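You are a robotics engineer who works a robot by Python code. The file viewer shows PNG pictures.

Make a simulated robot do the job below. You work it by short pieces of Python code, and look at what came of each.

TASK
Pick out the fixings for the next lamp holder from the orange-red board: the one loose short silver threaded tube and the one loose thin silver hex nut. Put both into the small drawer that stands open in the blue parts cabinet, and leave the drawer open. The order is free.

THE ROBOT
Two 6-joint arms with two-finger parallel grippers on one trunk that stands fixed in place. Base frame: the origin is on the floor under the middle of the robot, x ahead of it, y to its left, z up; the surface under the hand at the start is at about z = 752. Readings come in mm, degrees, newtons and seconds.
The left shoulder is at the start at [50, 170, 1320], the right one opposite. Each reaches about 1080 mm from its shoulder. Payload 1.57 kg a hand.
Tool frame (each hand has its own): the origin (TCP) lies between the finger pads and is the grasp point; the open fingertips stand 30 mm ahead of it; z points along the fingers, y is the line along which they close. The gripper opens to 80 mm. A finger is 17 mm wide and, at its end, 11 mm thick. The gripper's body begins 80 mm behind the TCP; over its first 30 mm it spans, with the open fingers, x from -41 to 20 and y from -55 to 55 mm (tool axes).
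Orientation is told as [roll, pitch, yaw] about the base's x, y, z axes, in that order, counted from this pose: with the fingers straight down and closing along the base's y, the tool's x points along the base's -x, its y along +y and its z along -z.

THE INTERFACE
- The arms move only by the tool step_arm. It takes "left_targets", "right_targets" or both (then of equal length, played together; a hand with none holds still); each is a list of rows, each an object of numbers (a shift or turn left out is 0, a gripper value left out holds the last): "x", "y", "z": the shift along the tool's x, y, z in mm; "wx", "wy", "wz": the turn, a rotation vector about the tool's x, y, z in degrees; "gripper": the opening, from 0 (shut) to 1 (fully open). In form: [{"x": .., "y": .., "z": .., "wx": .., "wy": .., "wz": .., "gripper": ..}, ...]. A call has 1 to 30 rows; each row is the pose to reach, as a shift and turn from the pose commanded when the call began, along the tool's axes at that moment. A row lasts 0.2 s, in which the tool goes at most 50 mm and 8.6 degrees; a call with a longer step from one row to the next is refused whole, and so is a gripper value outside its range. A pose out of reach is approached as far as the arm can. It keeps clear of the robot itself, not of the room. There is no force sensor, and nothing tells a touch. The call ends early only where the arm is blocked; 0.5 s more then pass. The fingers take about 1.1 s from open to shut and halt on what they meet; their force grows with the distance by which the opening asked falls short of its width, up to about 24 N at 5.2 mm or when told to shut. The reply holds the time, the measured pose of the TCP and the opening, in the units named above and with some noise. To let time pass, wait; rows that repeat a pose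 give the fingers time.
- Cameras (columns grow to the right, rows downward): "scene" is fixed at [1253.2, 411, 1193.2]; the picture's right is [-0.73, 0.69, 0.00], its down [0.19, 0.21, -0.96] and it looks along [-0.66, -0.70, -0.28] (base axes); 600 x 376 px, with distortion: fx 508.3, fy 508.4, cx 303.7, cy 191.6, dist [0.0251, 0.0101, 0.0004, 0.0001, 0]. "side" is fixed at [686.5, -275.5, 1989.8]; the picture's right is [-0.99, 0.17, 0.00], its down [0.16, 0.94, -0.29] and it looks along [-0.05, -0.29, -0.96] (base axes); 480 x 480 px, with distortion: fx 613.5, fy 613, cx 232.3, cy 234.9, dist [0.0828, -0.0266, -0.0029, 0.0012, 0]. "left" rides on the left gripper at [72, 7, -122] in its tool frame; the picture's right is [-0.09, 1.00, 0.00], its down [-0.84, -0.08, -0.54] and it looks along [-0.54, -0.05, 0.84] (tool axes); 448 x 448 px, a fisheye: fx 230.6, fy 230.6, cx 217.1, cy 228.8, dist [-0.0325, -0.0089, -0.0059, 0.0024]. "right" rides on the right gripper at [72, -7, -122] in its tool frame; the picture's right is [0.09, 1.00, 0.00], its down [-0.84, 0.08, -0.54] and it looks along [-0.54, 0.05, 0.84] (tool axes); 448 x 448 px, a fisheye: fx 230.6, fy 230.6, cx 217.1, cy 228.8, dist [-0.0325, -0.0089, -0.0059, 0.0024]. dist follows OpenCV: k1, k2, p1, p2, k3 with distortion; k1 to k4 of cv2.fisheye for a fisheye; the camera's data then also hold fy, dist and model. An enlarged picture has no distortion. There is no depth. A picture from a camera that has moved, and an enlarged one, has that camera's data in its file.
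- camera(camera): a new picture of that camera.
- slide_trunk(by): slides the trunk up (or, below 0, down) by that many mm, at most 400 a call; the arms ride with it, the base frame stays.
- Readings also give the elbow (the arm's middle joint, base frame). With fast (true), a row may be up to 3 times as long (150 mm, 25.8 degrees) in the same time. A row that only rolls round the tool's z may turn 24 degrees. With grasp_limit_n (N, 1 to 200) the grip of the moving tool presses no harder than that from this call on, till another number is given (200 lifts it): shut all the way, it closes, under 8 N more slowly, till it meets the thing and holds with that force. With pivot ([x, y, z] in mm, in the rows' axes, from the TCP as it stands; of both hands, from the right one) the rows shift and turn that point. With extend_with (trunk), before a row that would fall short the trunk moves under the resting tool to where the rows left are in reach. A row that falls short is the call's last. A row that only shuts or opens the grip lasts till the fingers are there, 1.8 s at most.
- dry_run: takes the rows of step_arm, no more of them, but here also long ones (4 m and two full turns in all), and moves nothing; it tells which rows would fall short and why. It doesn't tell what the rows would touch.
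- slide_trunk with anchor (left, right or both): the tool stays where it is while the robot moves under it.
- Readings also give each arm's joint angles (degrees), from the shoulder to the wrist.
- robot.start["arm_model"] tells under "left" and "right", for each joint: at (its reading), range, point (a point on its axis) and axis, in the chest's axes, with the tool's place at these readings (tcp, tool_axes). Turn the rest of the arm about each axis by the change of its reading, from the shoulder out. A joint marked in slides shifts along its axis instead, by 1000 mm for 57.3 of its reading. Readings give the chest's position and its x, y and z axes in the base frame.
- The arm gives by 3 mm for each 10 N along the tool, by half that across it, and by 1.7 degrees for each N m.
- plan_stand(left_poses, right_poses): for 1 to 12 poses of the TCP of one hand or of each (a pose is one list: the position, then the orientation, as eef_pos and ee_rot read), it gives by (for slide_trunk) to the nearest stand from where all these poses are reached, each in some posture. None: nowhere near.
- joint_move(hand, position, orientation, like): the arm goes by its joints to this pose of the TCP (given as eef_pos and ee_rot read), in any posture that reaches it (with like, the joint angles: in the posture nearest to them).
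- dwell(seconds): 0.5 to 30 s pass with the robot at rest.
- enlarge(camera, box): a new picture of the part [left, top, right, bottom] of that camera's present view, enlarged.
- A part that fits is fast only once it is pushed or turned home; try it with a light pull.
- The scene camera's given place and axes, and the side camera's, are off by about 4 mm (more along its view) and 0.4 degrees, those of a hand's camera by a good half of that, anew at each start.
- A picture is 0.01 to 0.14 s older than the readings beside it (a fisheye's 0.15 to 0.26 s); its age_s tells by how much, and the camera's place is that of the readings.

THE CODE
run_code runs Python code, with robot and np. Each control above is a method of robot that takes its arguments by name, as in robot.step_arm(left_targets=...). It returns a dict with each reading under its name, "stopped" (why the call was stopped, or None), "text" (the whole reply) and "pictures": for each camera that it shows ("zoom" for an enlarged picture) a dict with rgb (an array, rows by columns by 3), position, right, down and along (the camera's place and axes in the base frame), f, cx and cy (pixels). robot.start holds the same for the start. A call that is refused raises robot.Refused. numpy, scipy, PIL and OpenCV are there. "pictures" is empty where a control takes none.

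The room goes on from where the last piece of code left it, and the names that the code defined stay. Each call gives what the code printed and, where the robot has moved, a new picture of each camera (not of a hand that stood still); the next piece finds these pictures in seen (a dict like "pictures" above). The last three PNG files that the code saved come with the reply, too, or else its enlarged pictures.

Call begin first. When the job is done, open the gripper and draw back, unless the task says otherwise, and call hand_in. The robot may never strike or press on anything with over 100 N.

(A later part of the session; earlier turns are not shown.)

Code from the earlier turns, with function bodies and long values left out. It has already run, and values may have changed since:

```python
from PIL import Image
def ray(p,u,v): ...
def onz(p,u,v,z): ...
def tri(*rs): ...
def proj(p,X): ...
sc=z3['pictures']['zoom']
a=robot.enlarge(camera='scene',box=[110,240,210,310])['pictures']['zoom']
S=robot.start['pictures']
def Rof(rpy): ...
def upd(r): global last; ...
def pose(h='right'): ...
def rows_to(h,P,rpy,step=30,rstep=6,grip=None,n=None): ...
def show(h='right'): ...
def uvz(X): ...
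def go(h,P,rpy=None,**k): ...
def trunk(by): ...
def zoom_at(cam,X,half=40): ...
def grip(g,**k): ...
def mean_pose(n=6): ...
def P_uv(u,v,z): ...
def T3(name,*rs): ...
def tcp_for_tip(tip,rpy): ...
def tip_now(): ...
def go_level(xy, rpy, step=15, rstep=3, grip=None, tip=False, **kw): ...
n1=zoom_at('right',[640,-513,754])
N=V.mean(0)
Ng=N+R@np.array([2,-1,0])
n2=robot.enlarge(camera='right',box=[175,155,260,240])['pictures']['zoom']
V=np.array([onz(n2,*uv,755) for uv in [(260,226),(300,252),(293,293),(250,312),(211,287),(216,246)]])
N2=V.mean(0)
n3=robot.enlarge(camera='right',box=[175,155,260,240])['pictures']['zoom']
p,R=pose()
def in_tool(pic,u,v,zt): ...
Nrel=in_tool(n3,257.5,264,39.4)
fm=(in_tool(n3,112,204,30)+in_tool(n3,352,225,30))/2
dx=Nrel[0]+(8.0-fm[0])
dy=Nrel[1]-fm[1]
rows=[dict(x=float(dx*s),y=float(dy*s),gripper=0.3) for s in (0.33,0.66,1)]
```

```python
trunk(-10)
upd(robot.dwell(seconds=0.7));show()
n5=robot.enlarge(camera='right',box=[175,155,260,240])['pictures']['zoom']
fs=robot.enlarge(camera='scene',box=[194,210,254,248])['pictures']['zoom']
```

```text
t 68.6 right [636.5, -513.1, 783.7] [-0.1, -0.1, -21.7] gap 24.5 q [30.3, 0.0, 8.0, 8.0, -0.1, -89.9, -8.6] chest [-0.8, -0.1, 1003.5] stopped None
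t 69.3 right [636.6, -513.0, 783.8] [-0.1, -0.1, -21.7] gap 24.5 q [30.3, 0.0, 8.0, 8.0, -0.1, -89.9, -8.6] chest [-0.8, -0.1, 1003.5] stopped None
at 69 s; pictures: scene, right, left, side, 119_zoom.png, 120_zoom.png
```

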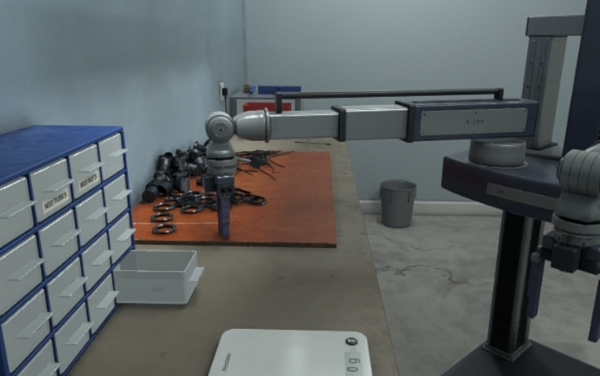

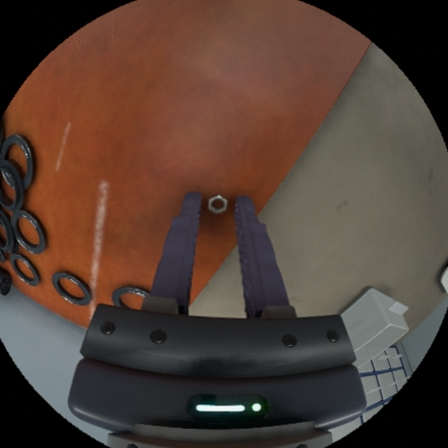

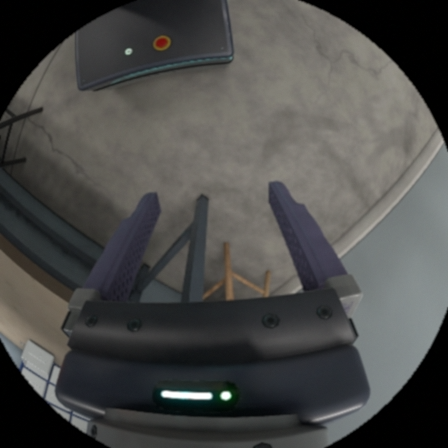

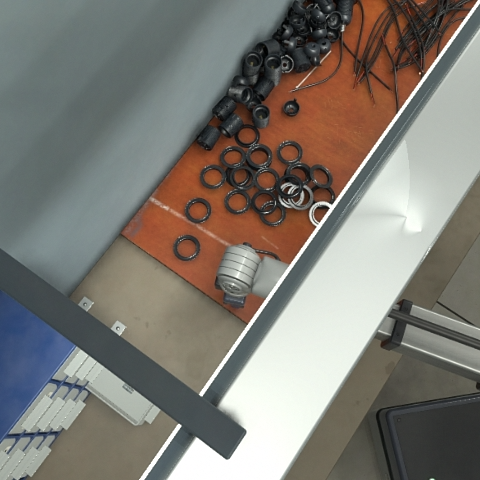

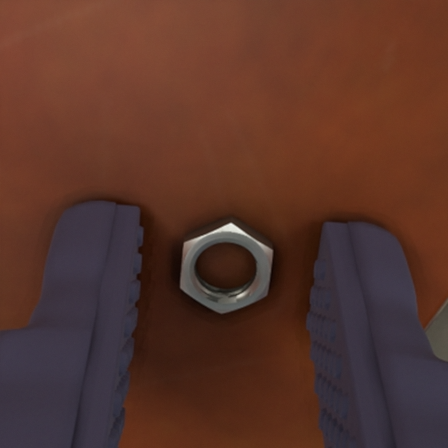

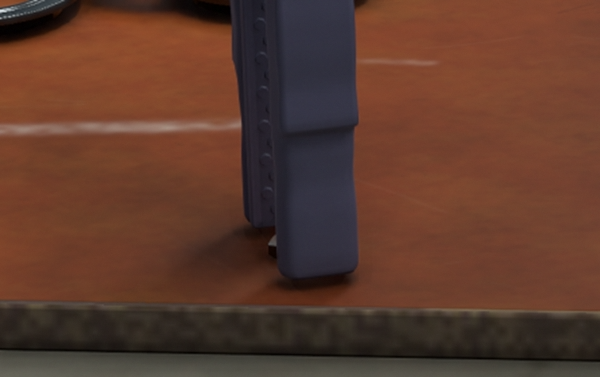

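```python
trunk(-1.5)
upd(robot.dwell(seconds=0.7));show()
fs=robot.enlarge(camera='scene',box=[194,210,254,248])['pictures']['zoom']
r=upd(robot.step_arm(right_targets=[{'gripper':0.21}]));show()
r=grip(0.0,grasp_limit_n=12)
upd(robot.dwell(seconds=0.7));show()
n6=robot.enlarge(camera='right',box=[175,155,260,240])['pictures']['zoom']
fs2=robot.enlarge(camera='scene',box=[194,210,254,248])['pictures']['zoom']
```

```text
t 70.0 right [636.8, -514.1, 782.2] [-0.1, -0.1, -21.7] gap 24.5 q [30.3, 0.0, 8.0, 8.0, -0.1, -89.9, -8.6] chest [1.2, 0.3, 1002.7] stopped None
t 70.8 right [636.7, -514.2, 782.3] [-0.1, -0.1, -21.7] gap 24.5 q [30.3, 0.0, 8.0, 8.0, -0.1, -89.9, -8.6] chest [1.2, 0.3, 1002.8] stopped None
t 71.6 right [636.4, -514.2, 782.3] [-0.1, 0.0, -21.7] gap 16.4 q [30.3, 0.0, 8.0, 8.0, -0.1, -89.9, -8.6] chest [1.2, 0.3, 1002.8] stopped None
t 72.2 right [636.5, -514.5, 782.3] [-0.1, 0.0, -21.7] gap 12.5 q [30.4, 0.0, 8.1, 8.0, -0.1, -90.0, -8.7] chest [1.2, 0.3, 1002.8] stopped None
t 72.8 right [636.4, -514.5, 782.3] [-0.1, 0.0, -21.7] gap 12.5 q [30.4, 0.0, 8.1, 8.0, -0.1, -90.0, -8.7] chest [1.2, 0.3, 1002.7] stopped None
at 73 s; pictures: scene, right, side, 124_zoom.png, 128_zoom.png, 129_zoom.png
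```

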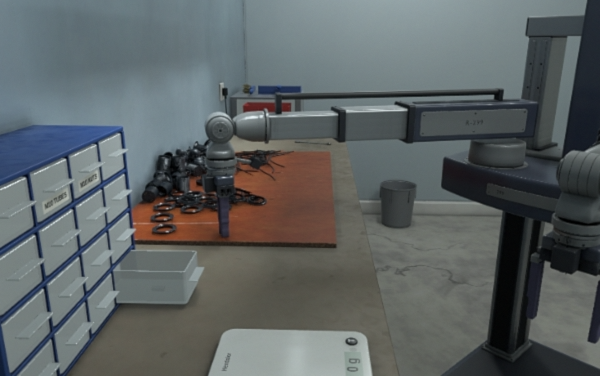

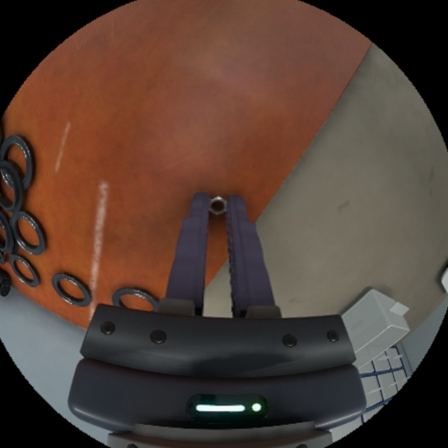

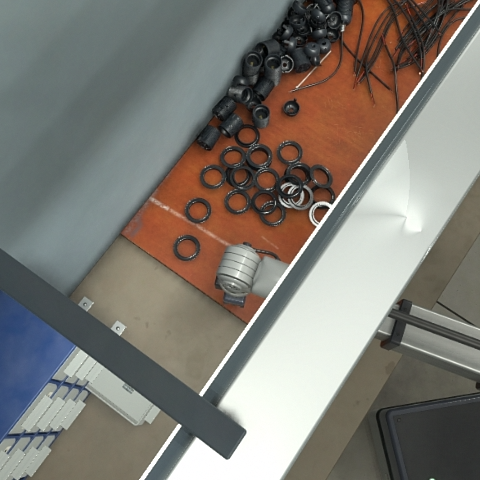

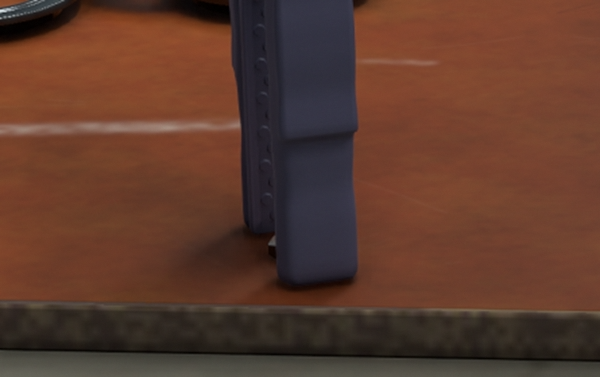

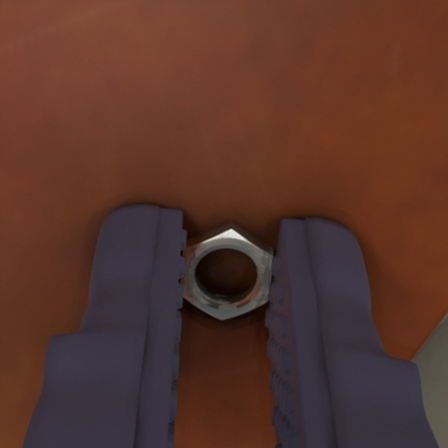

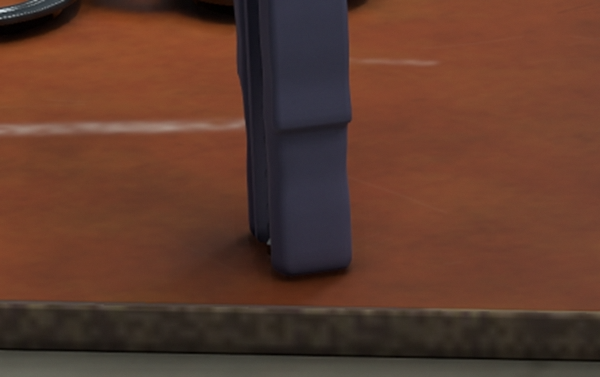

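```python
trunk(12)
upd(robot.dwell(seconds=0.7));show()
n7=robot.enlarge(camera='right',box=[175,155,260,240])['pictures']['zoom']
fs2=robot.enlarge(camera='scene',box=[194,210,254,248])['pictures']['zoom']
```

```text
t 73.8 right [636.6, -514.7, 795.0] [-0.1, 0.0, -21.7] gap 12.5 q [30.3, 0.0, 8.0, 8.0, -0.1, -90.0, -8.7] chest [1.4, -1.7, 1015.1] stopped None
t 74.5 right [636.5, -514.8, 794.9] [-0.1, 0.0, -21.7] gap 12.5 q [30.4, 0.0, 8.0, 8.0, -0.1, -90.0, -8.7] chest [1.4, -1.7, 1015.1] stopped None
at 74 s; pictures: scene, right, left, side, 133_zoom.png, 134_zoom.png
```

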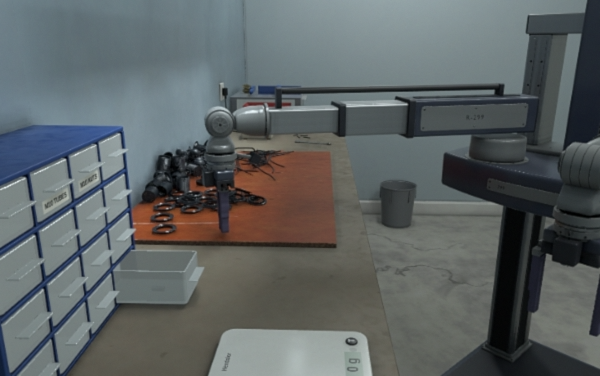

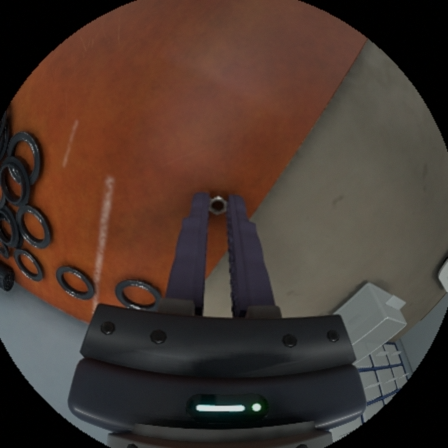

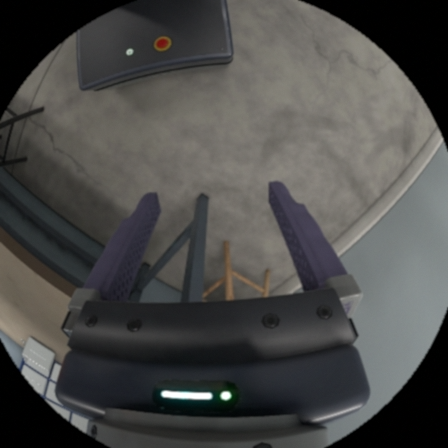

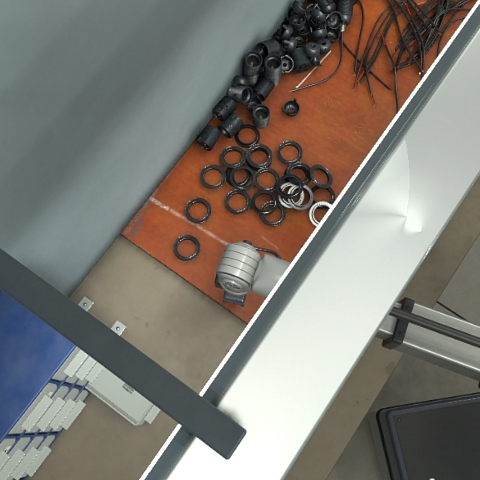

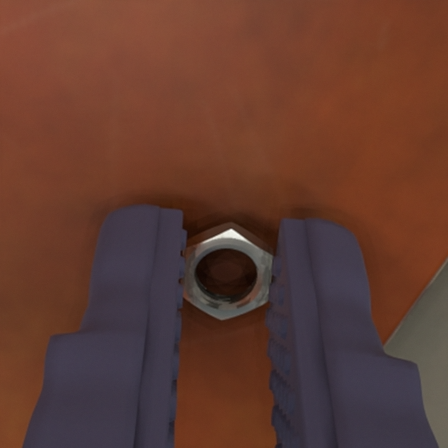

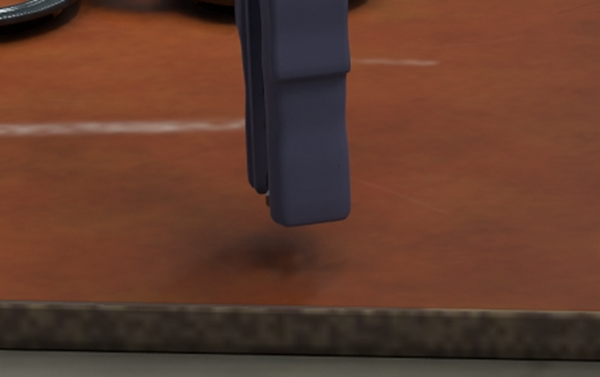

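```python
trunk(72)
go_level(P_uv(-800,340,0),[0,0,-45.6],step=12)
lean2=[0,-3,-45.6]
go_level(P_uv(-850,366,0),lean2,step=8,tip=True)
upd(robot.dwell(seconds=0.7));show()
print(uvz(tip_now()))
h1=robot.enlarge(camera='right',box=[130,100,310,280])['pictures']['zoom']
h2=robot.enlarge(camera='scene',box=[60,80,300,320])['pictures']['zoom']
```

```text
t 75.9 right [635.9, -514.1, 866.8] [-0.1, 0.0, -21.7] gap 12.5 q [30.4, 0.0, 8.0, 8.0, -0.1, -90.0, -8.7] chest [-0.3, -0.8, 1086.4] stopped None
t 80.4 right [805.5, -331.7, 866.2] [-0.4, -0.1, -45.7] gap 12.5 q [12.0, 0.0, 10.7, 10.6, -0.3, -90.1, 33.8] chest [-0.1, -0.5, 1086.7] stopped None
t 82.0 right [855.1, -351.0, 866.1] [0.3, -2.7, -45.9] gap 12.5 q [12.3, 0.0, 11.9, 11.8, -1.3, -87.5, 33.6] chest [-0.1, -0.6, 1086.7] stopped None
t 82.7 right [854.8, -350.7, 866.2] [0.3, -2.7, -45.9] gap 12.5 q [12.3, 0.0, 11.9, 11.8, -1.3, -87.5, 33.6] chest [-0.1, -0.6, 1086.7] stopped None
[-850.26  365.02  836.23]
at 83 s; pictures: scene, right, left, side, 140_zoom.png, 141_zoom.png
```

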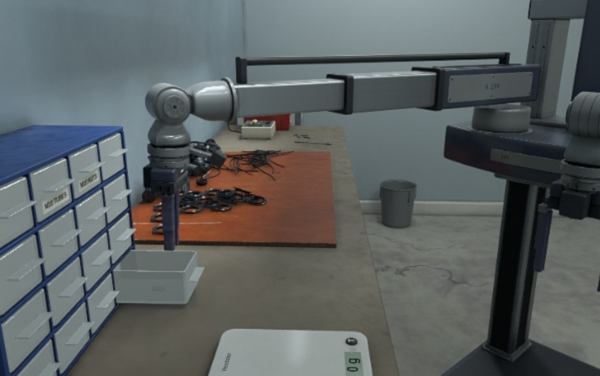

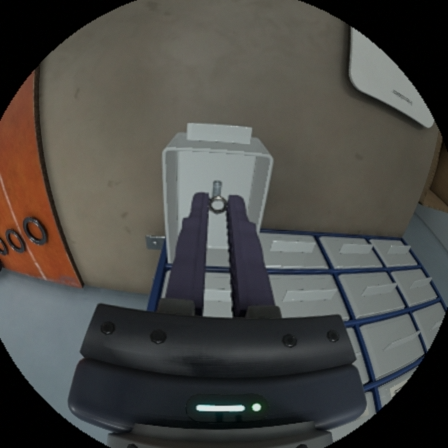

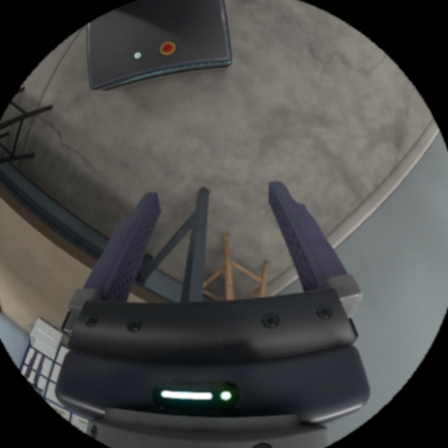

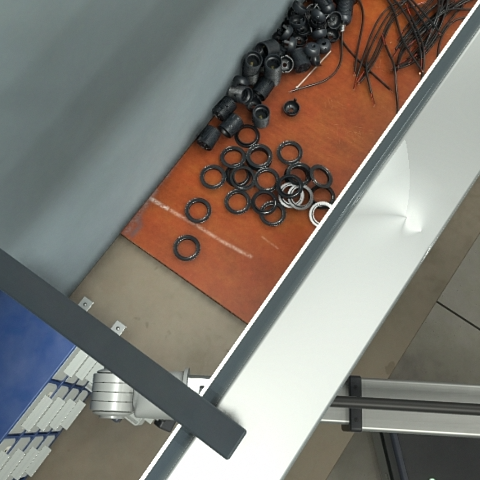

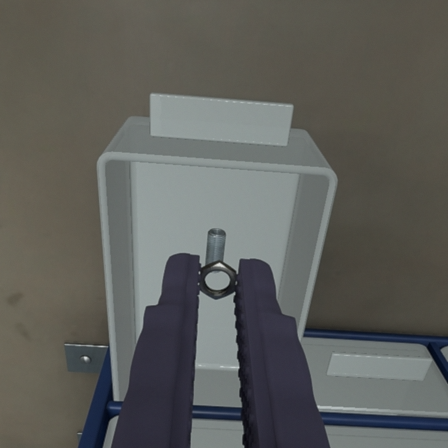

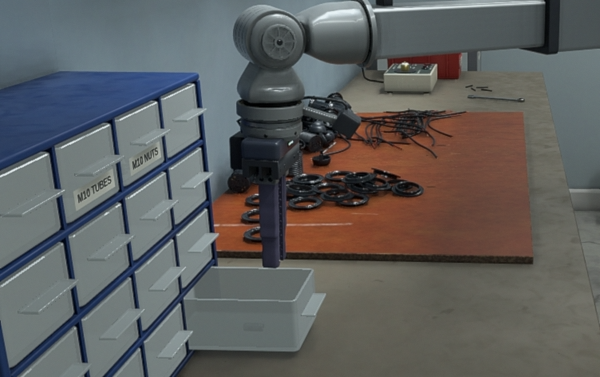

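```python
print('tube front end',uvz(onz(h1,217,233,756)),'rim front',uvz(onz(h1,217,163,807)))
trunk(-73)
upd(robot.dwell(seconds=0.7));show()
print(uvz(tip_now()))
h3=robot.enlarge(camera='scene',box=[115,245,205,310])['pictures']['zoom']
h4=robot.enlarge(camera='right',box=[160,150,280,270])['pictures']['zoom']
```

```text
tube front end [-871.    367.67  756.  ] rim front [-820.33  362.94  807.  ]
t 84.2 right [854.9, -351.1, 793.0] [0.3, -2.7, -45.9] gap 12.5 q [12.3, 0.0, 11.9, 11.8, -1.3, -87.5, 33.6] chest [0.6, 0.6, 1013.1] stopped None
t 84.9 right [854.9, -351.1, 792.9] [0.3, -2.7, -45.9] gap 12.5 q [12.3, 0.0, 11.9, 11.8, -1.3, -87.5, 33.6] chest [0.7, 0.5, 1013.0] stopped None
[-850.62  364.81  762.93]
at 85 s; pictures: scene, right, left, side, 145_zoom.png, 146_zoom.png
```

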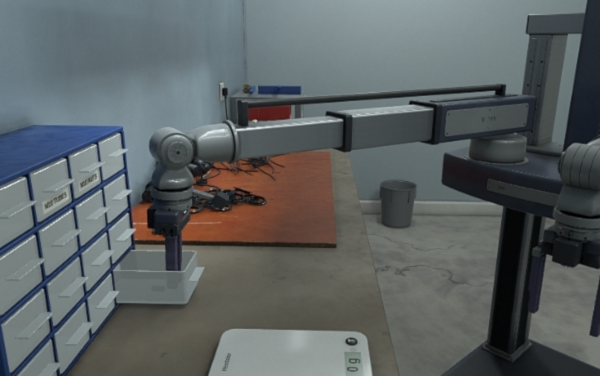

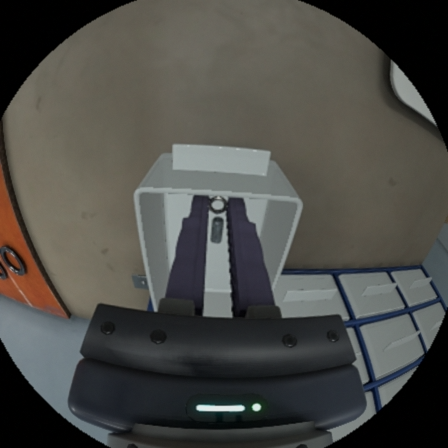

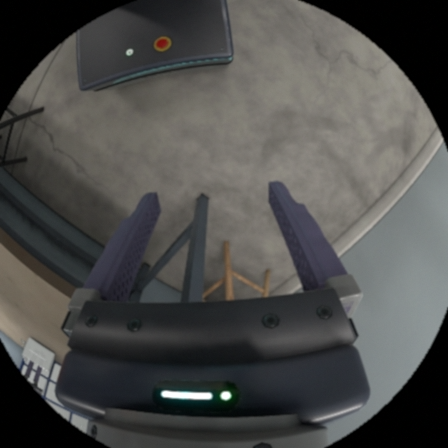

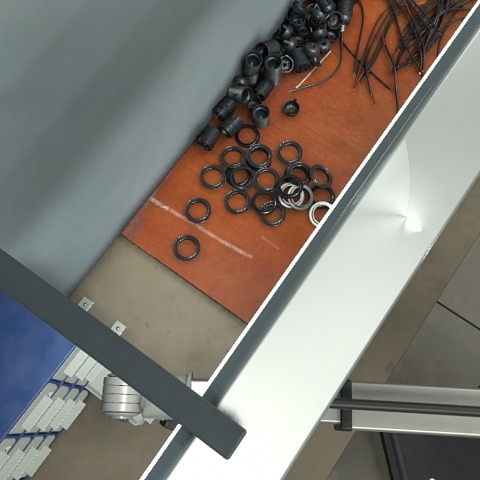

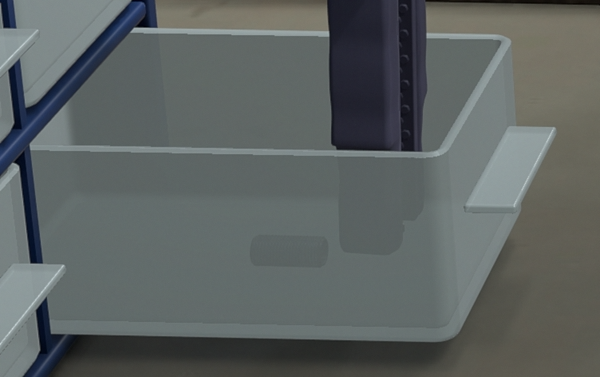

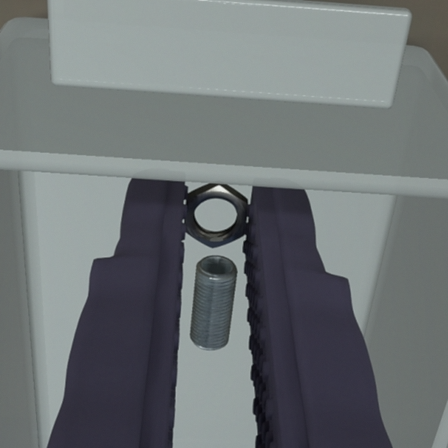

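```python
trunk(-10)
upd(robot.dwell(seconds=0.5));show()
print(uvz(tip_now()))
h3=robot.enlarge(camera='scene',box=[115,245,205,310])['pictures']['zoom']
r=upd(robot.step_arm(right_targets=[{'gripper':0.22},{'gripper':0.3}]));show()
upd(robot.dwell(seconds=1.0))
trunk(95)
upd(robot.dwell(seconds=0.7))
h5=robot.enlarge(camera='right',box=[150,110,290,250])['pictures']['zoom']
h6=robot.enlarge(camera='scene',box=[115,245,205,310])['pictures']['zoom']
```

```text
t 85.6 right [853.4, -349.4, 782.4] [0.3, -2.7, -45.9] gap 12.5 q [12.3, 0.0, 11.9, 11.8, -1.3, -87.5, 33.6] chest [-0.0, -1.0, 1004.0] stopped None
t 86.1 right [853.4, -349.3, 782.9] [0.3, -2.7, -45.9] gap 12.5 q [12.3, 0.0, 11.9, 11.8, -1.3, -87.5, 33.6] chest [-0.1, -0.9, 1004.4] stopped None
[-848.28  365.    752.93]
t 87.2 right [854.4, -350.0, 783.6] [0.2, -2.6, -45.9] gap 24.6 q [12.3, 0.0, 11.9, 11.8, -1.3, -87.6, 33.5] chest [-0.1, -0.9, 1004.4] stopped None
t 89.9 right [854.5, -351.2, 878.8] [0.3, -2.6, -45.9] gap 24.6 q [12.3, 0.0, 11.9, 11.8, -1.3, -87.6, 33.5] chest [0.6, -0.4, 1099.2] stopped None
at 91 s; pictures: scene, right, left, side, 150_zoom.png, 155_zoom.png, 156_zoom.png
```

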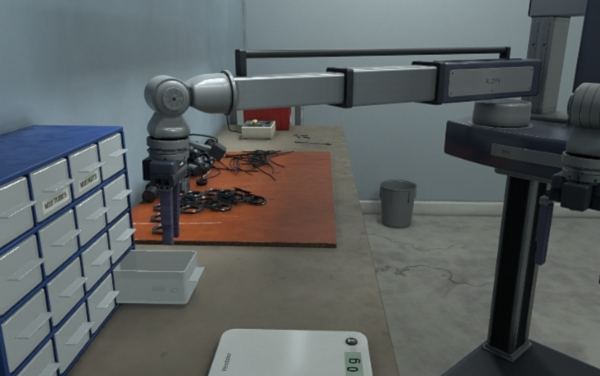

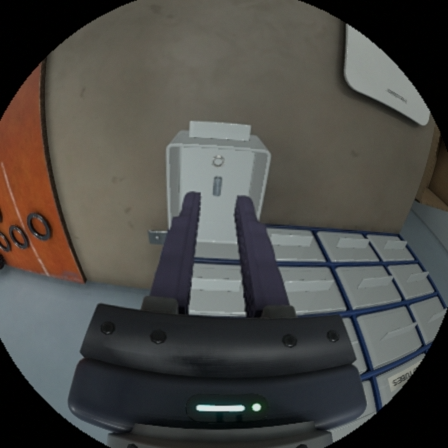

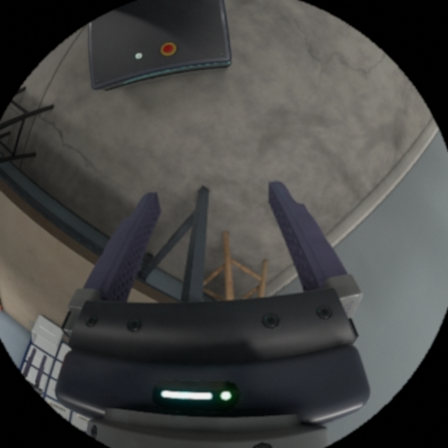

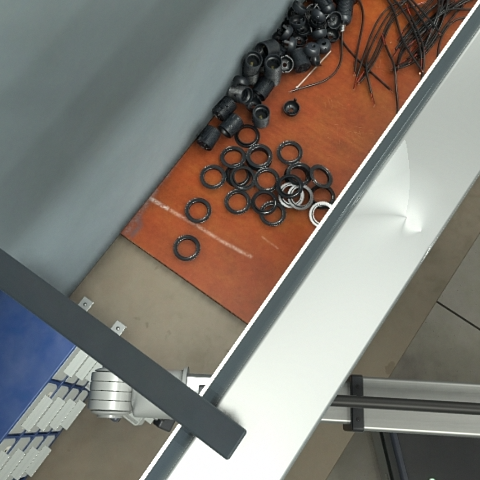

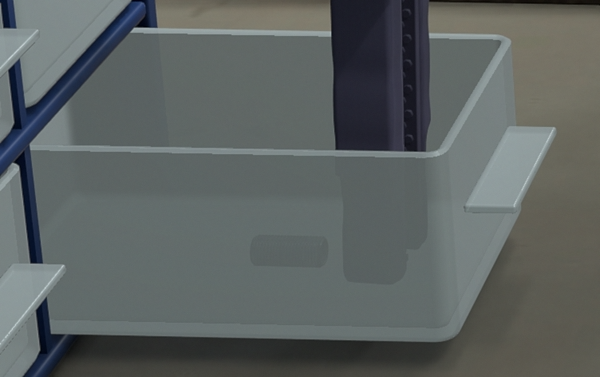

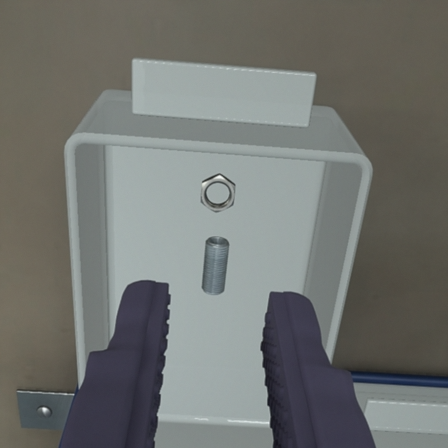

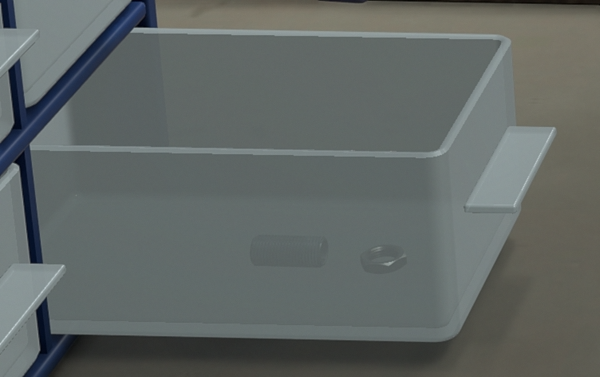

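```python
go_level(P_uv(-700,330,0),[0,0,-45.6],step=15)
grip(1.0,grasp_limit_n=200)
trunk(220)
go_level([560,-300],[0,0,-20],step=15)
upd(robot.dwell(seconds=2))
k1=robot.enlarge(camera='scene',box=[90,130,350,320])['pictures']['zoom']
k2=robot.enlarge(camera='scene',box=[110,240,210,310])['pictures']['zoom']
now=robot.camera(camera='side')['pictures']['side']['rgb']
Image.fromarray(np.hstack([S['side']['rgb'],now]).astype(np.uint8)).save('cmp_side.png')
Image.fromarray(np.vstack([sc['rgb'],k1['rgb']]).astype(np.uint8)).save('cmp_scene.png')
Image.fromarray(np.vstack([a['rgb'],k2['rgb']]).astype(np.uint8)).save('cmp_drawer.png')
```

```text
t 93.2 right [724.8, -268.0, 879.4] [0.2, -0.5, -45.6] gap 24.6 q [8.2, 0.0, 8.0, 8.0, -0.2, -89.4, 37.4] chest [0.4, -0.3, 1099.3] stopped None
t 94.3 right [725.2, -267.8, 879.5] [0.1, -0.4, -45.6] gap 79.5 q [8.2, 0.0, 8.1, 8.0, -0.2, -89.5, 37.4] chest [0.3, -0.3, 1099.3] stopped None
t 97.4 right [724.1, -267.7, 1097.7] [0.1, -0.4, -45.6] gap 79.5 q [8.1, 0.0, 8.0, 8.0, -0.2, -89.5, 37.4] chest [0.6, 0.4, 1318.1] stopped None
t 100.3 right [560.3, -299.9, 1100.4] [-0.1, -0.1, -19.9] gap 79.5 q [14.3, 0.0, 3.6, 3.6, -0.2, -90.0, 5.7] chest [0.3, 0.4, 1318.1] stopped None
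at 102 s; pictures: scene, right, left, side, cmp_side.png, cmp_scene.png, cmp_drawer.png
```

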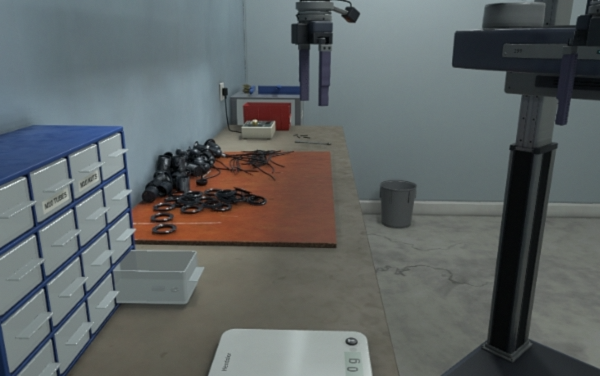

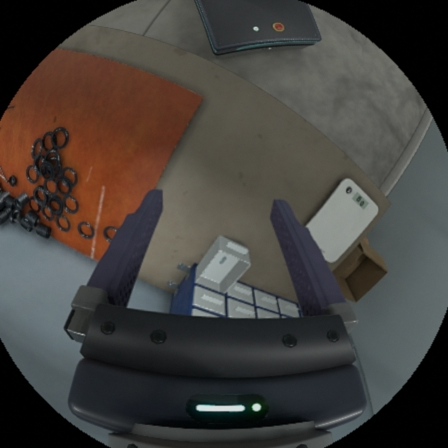

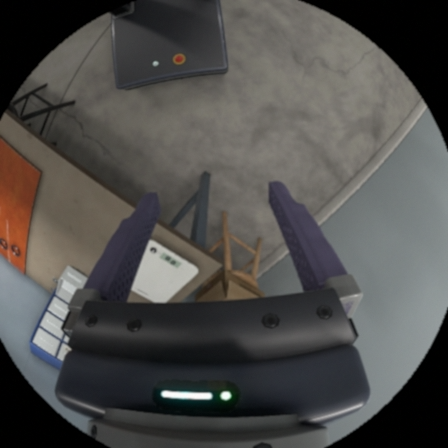

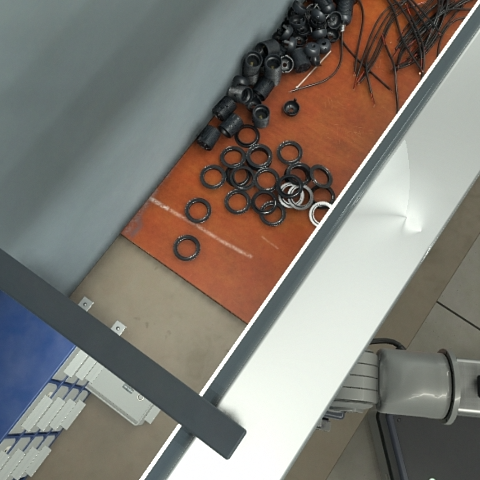

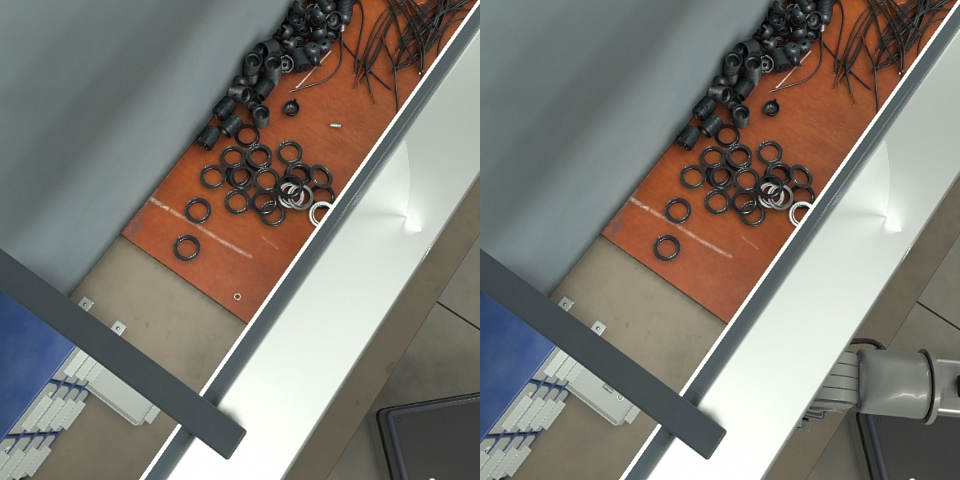

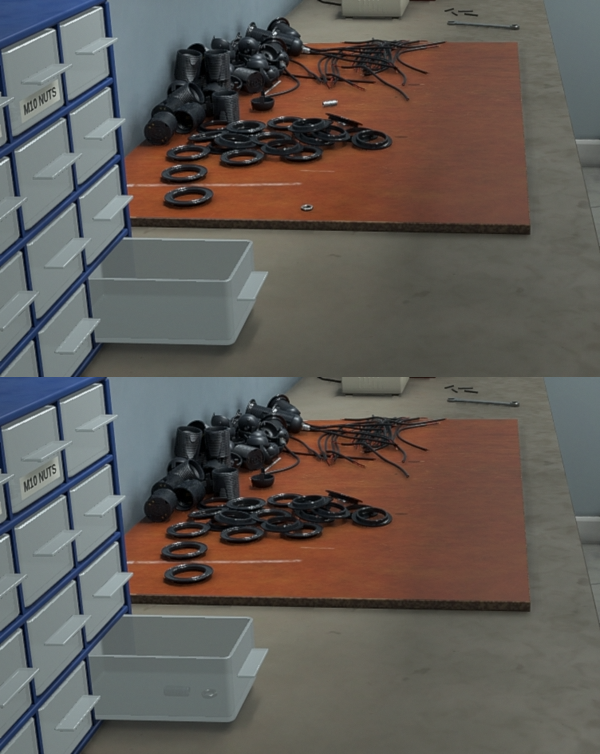

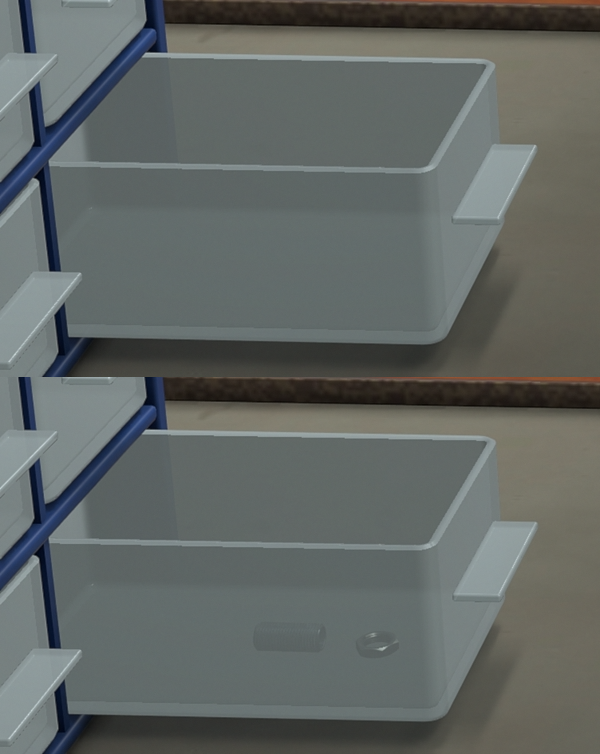

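Request:
hand_in()

```text
Handed in.
```

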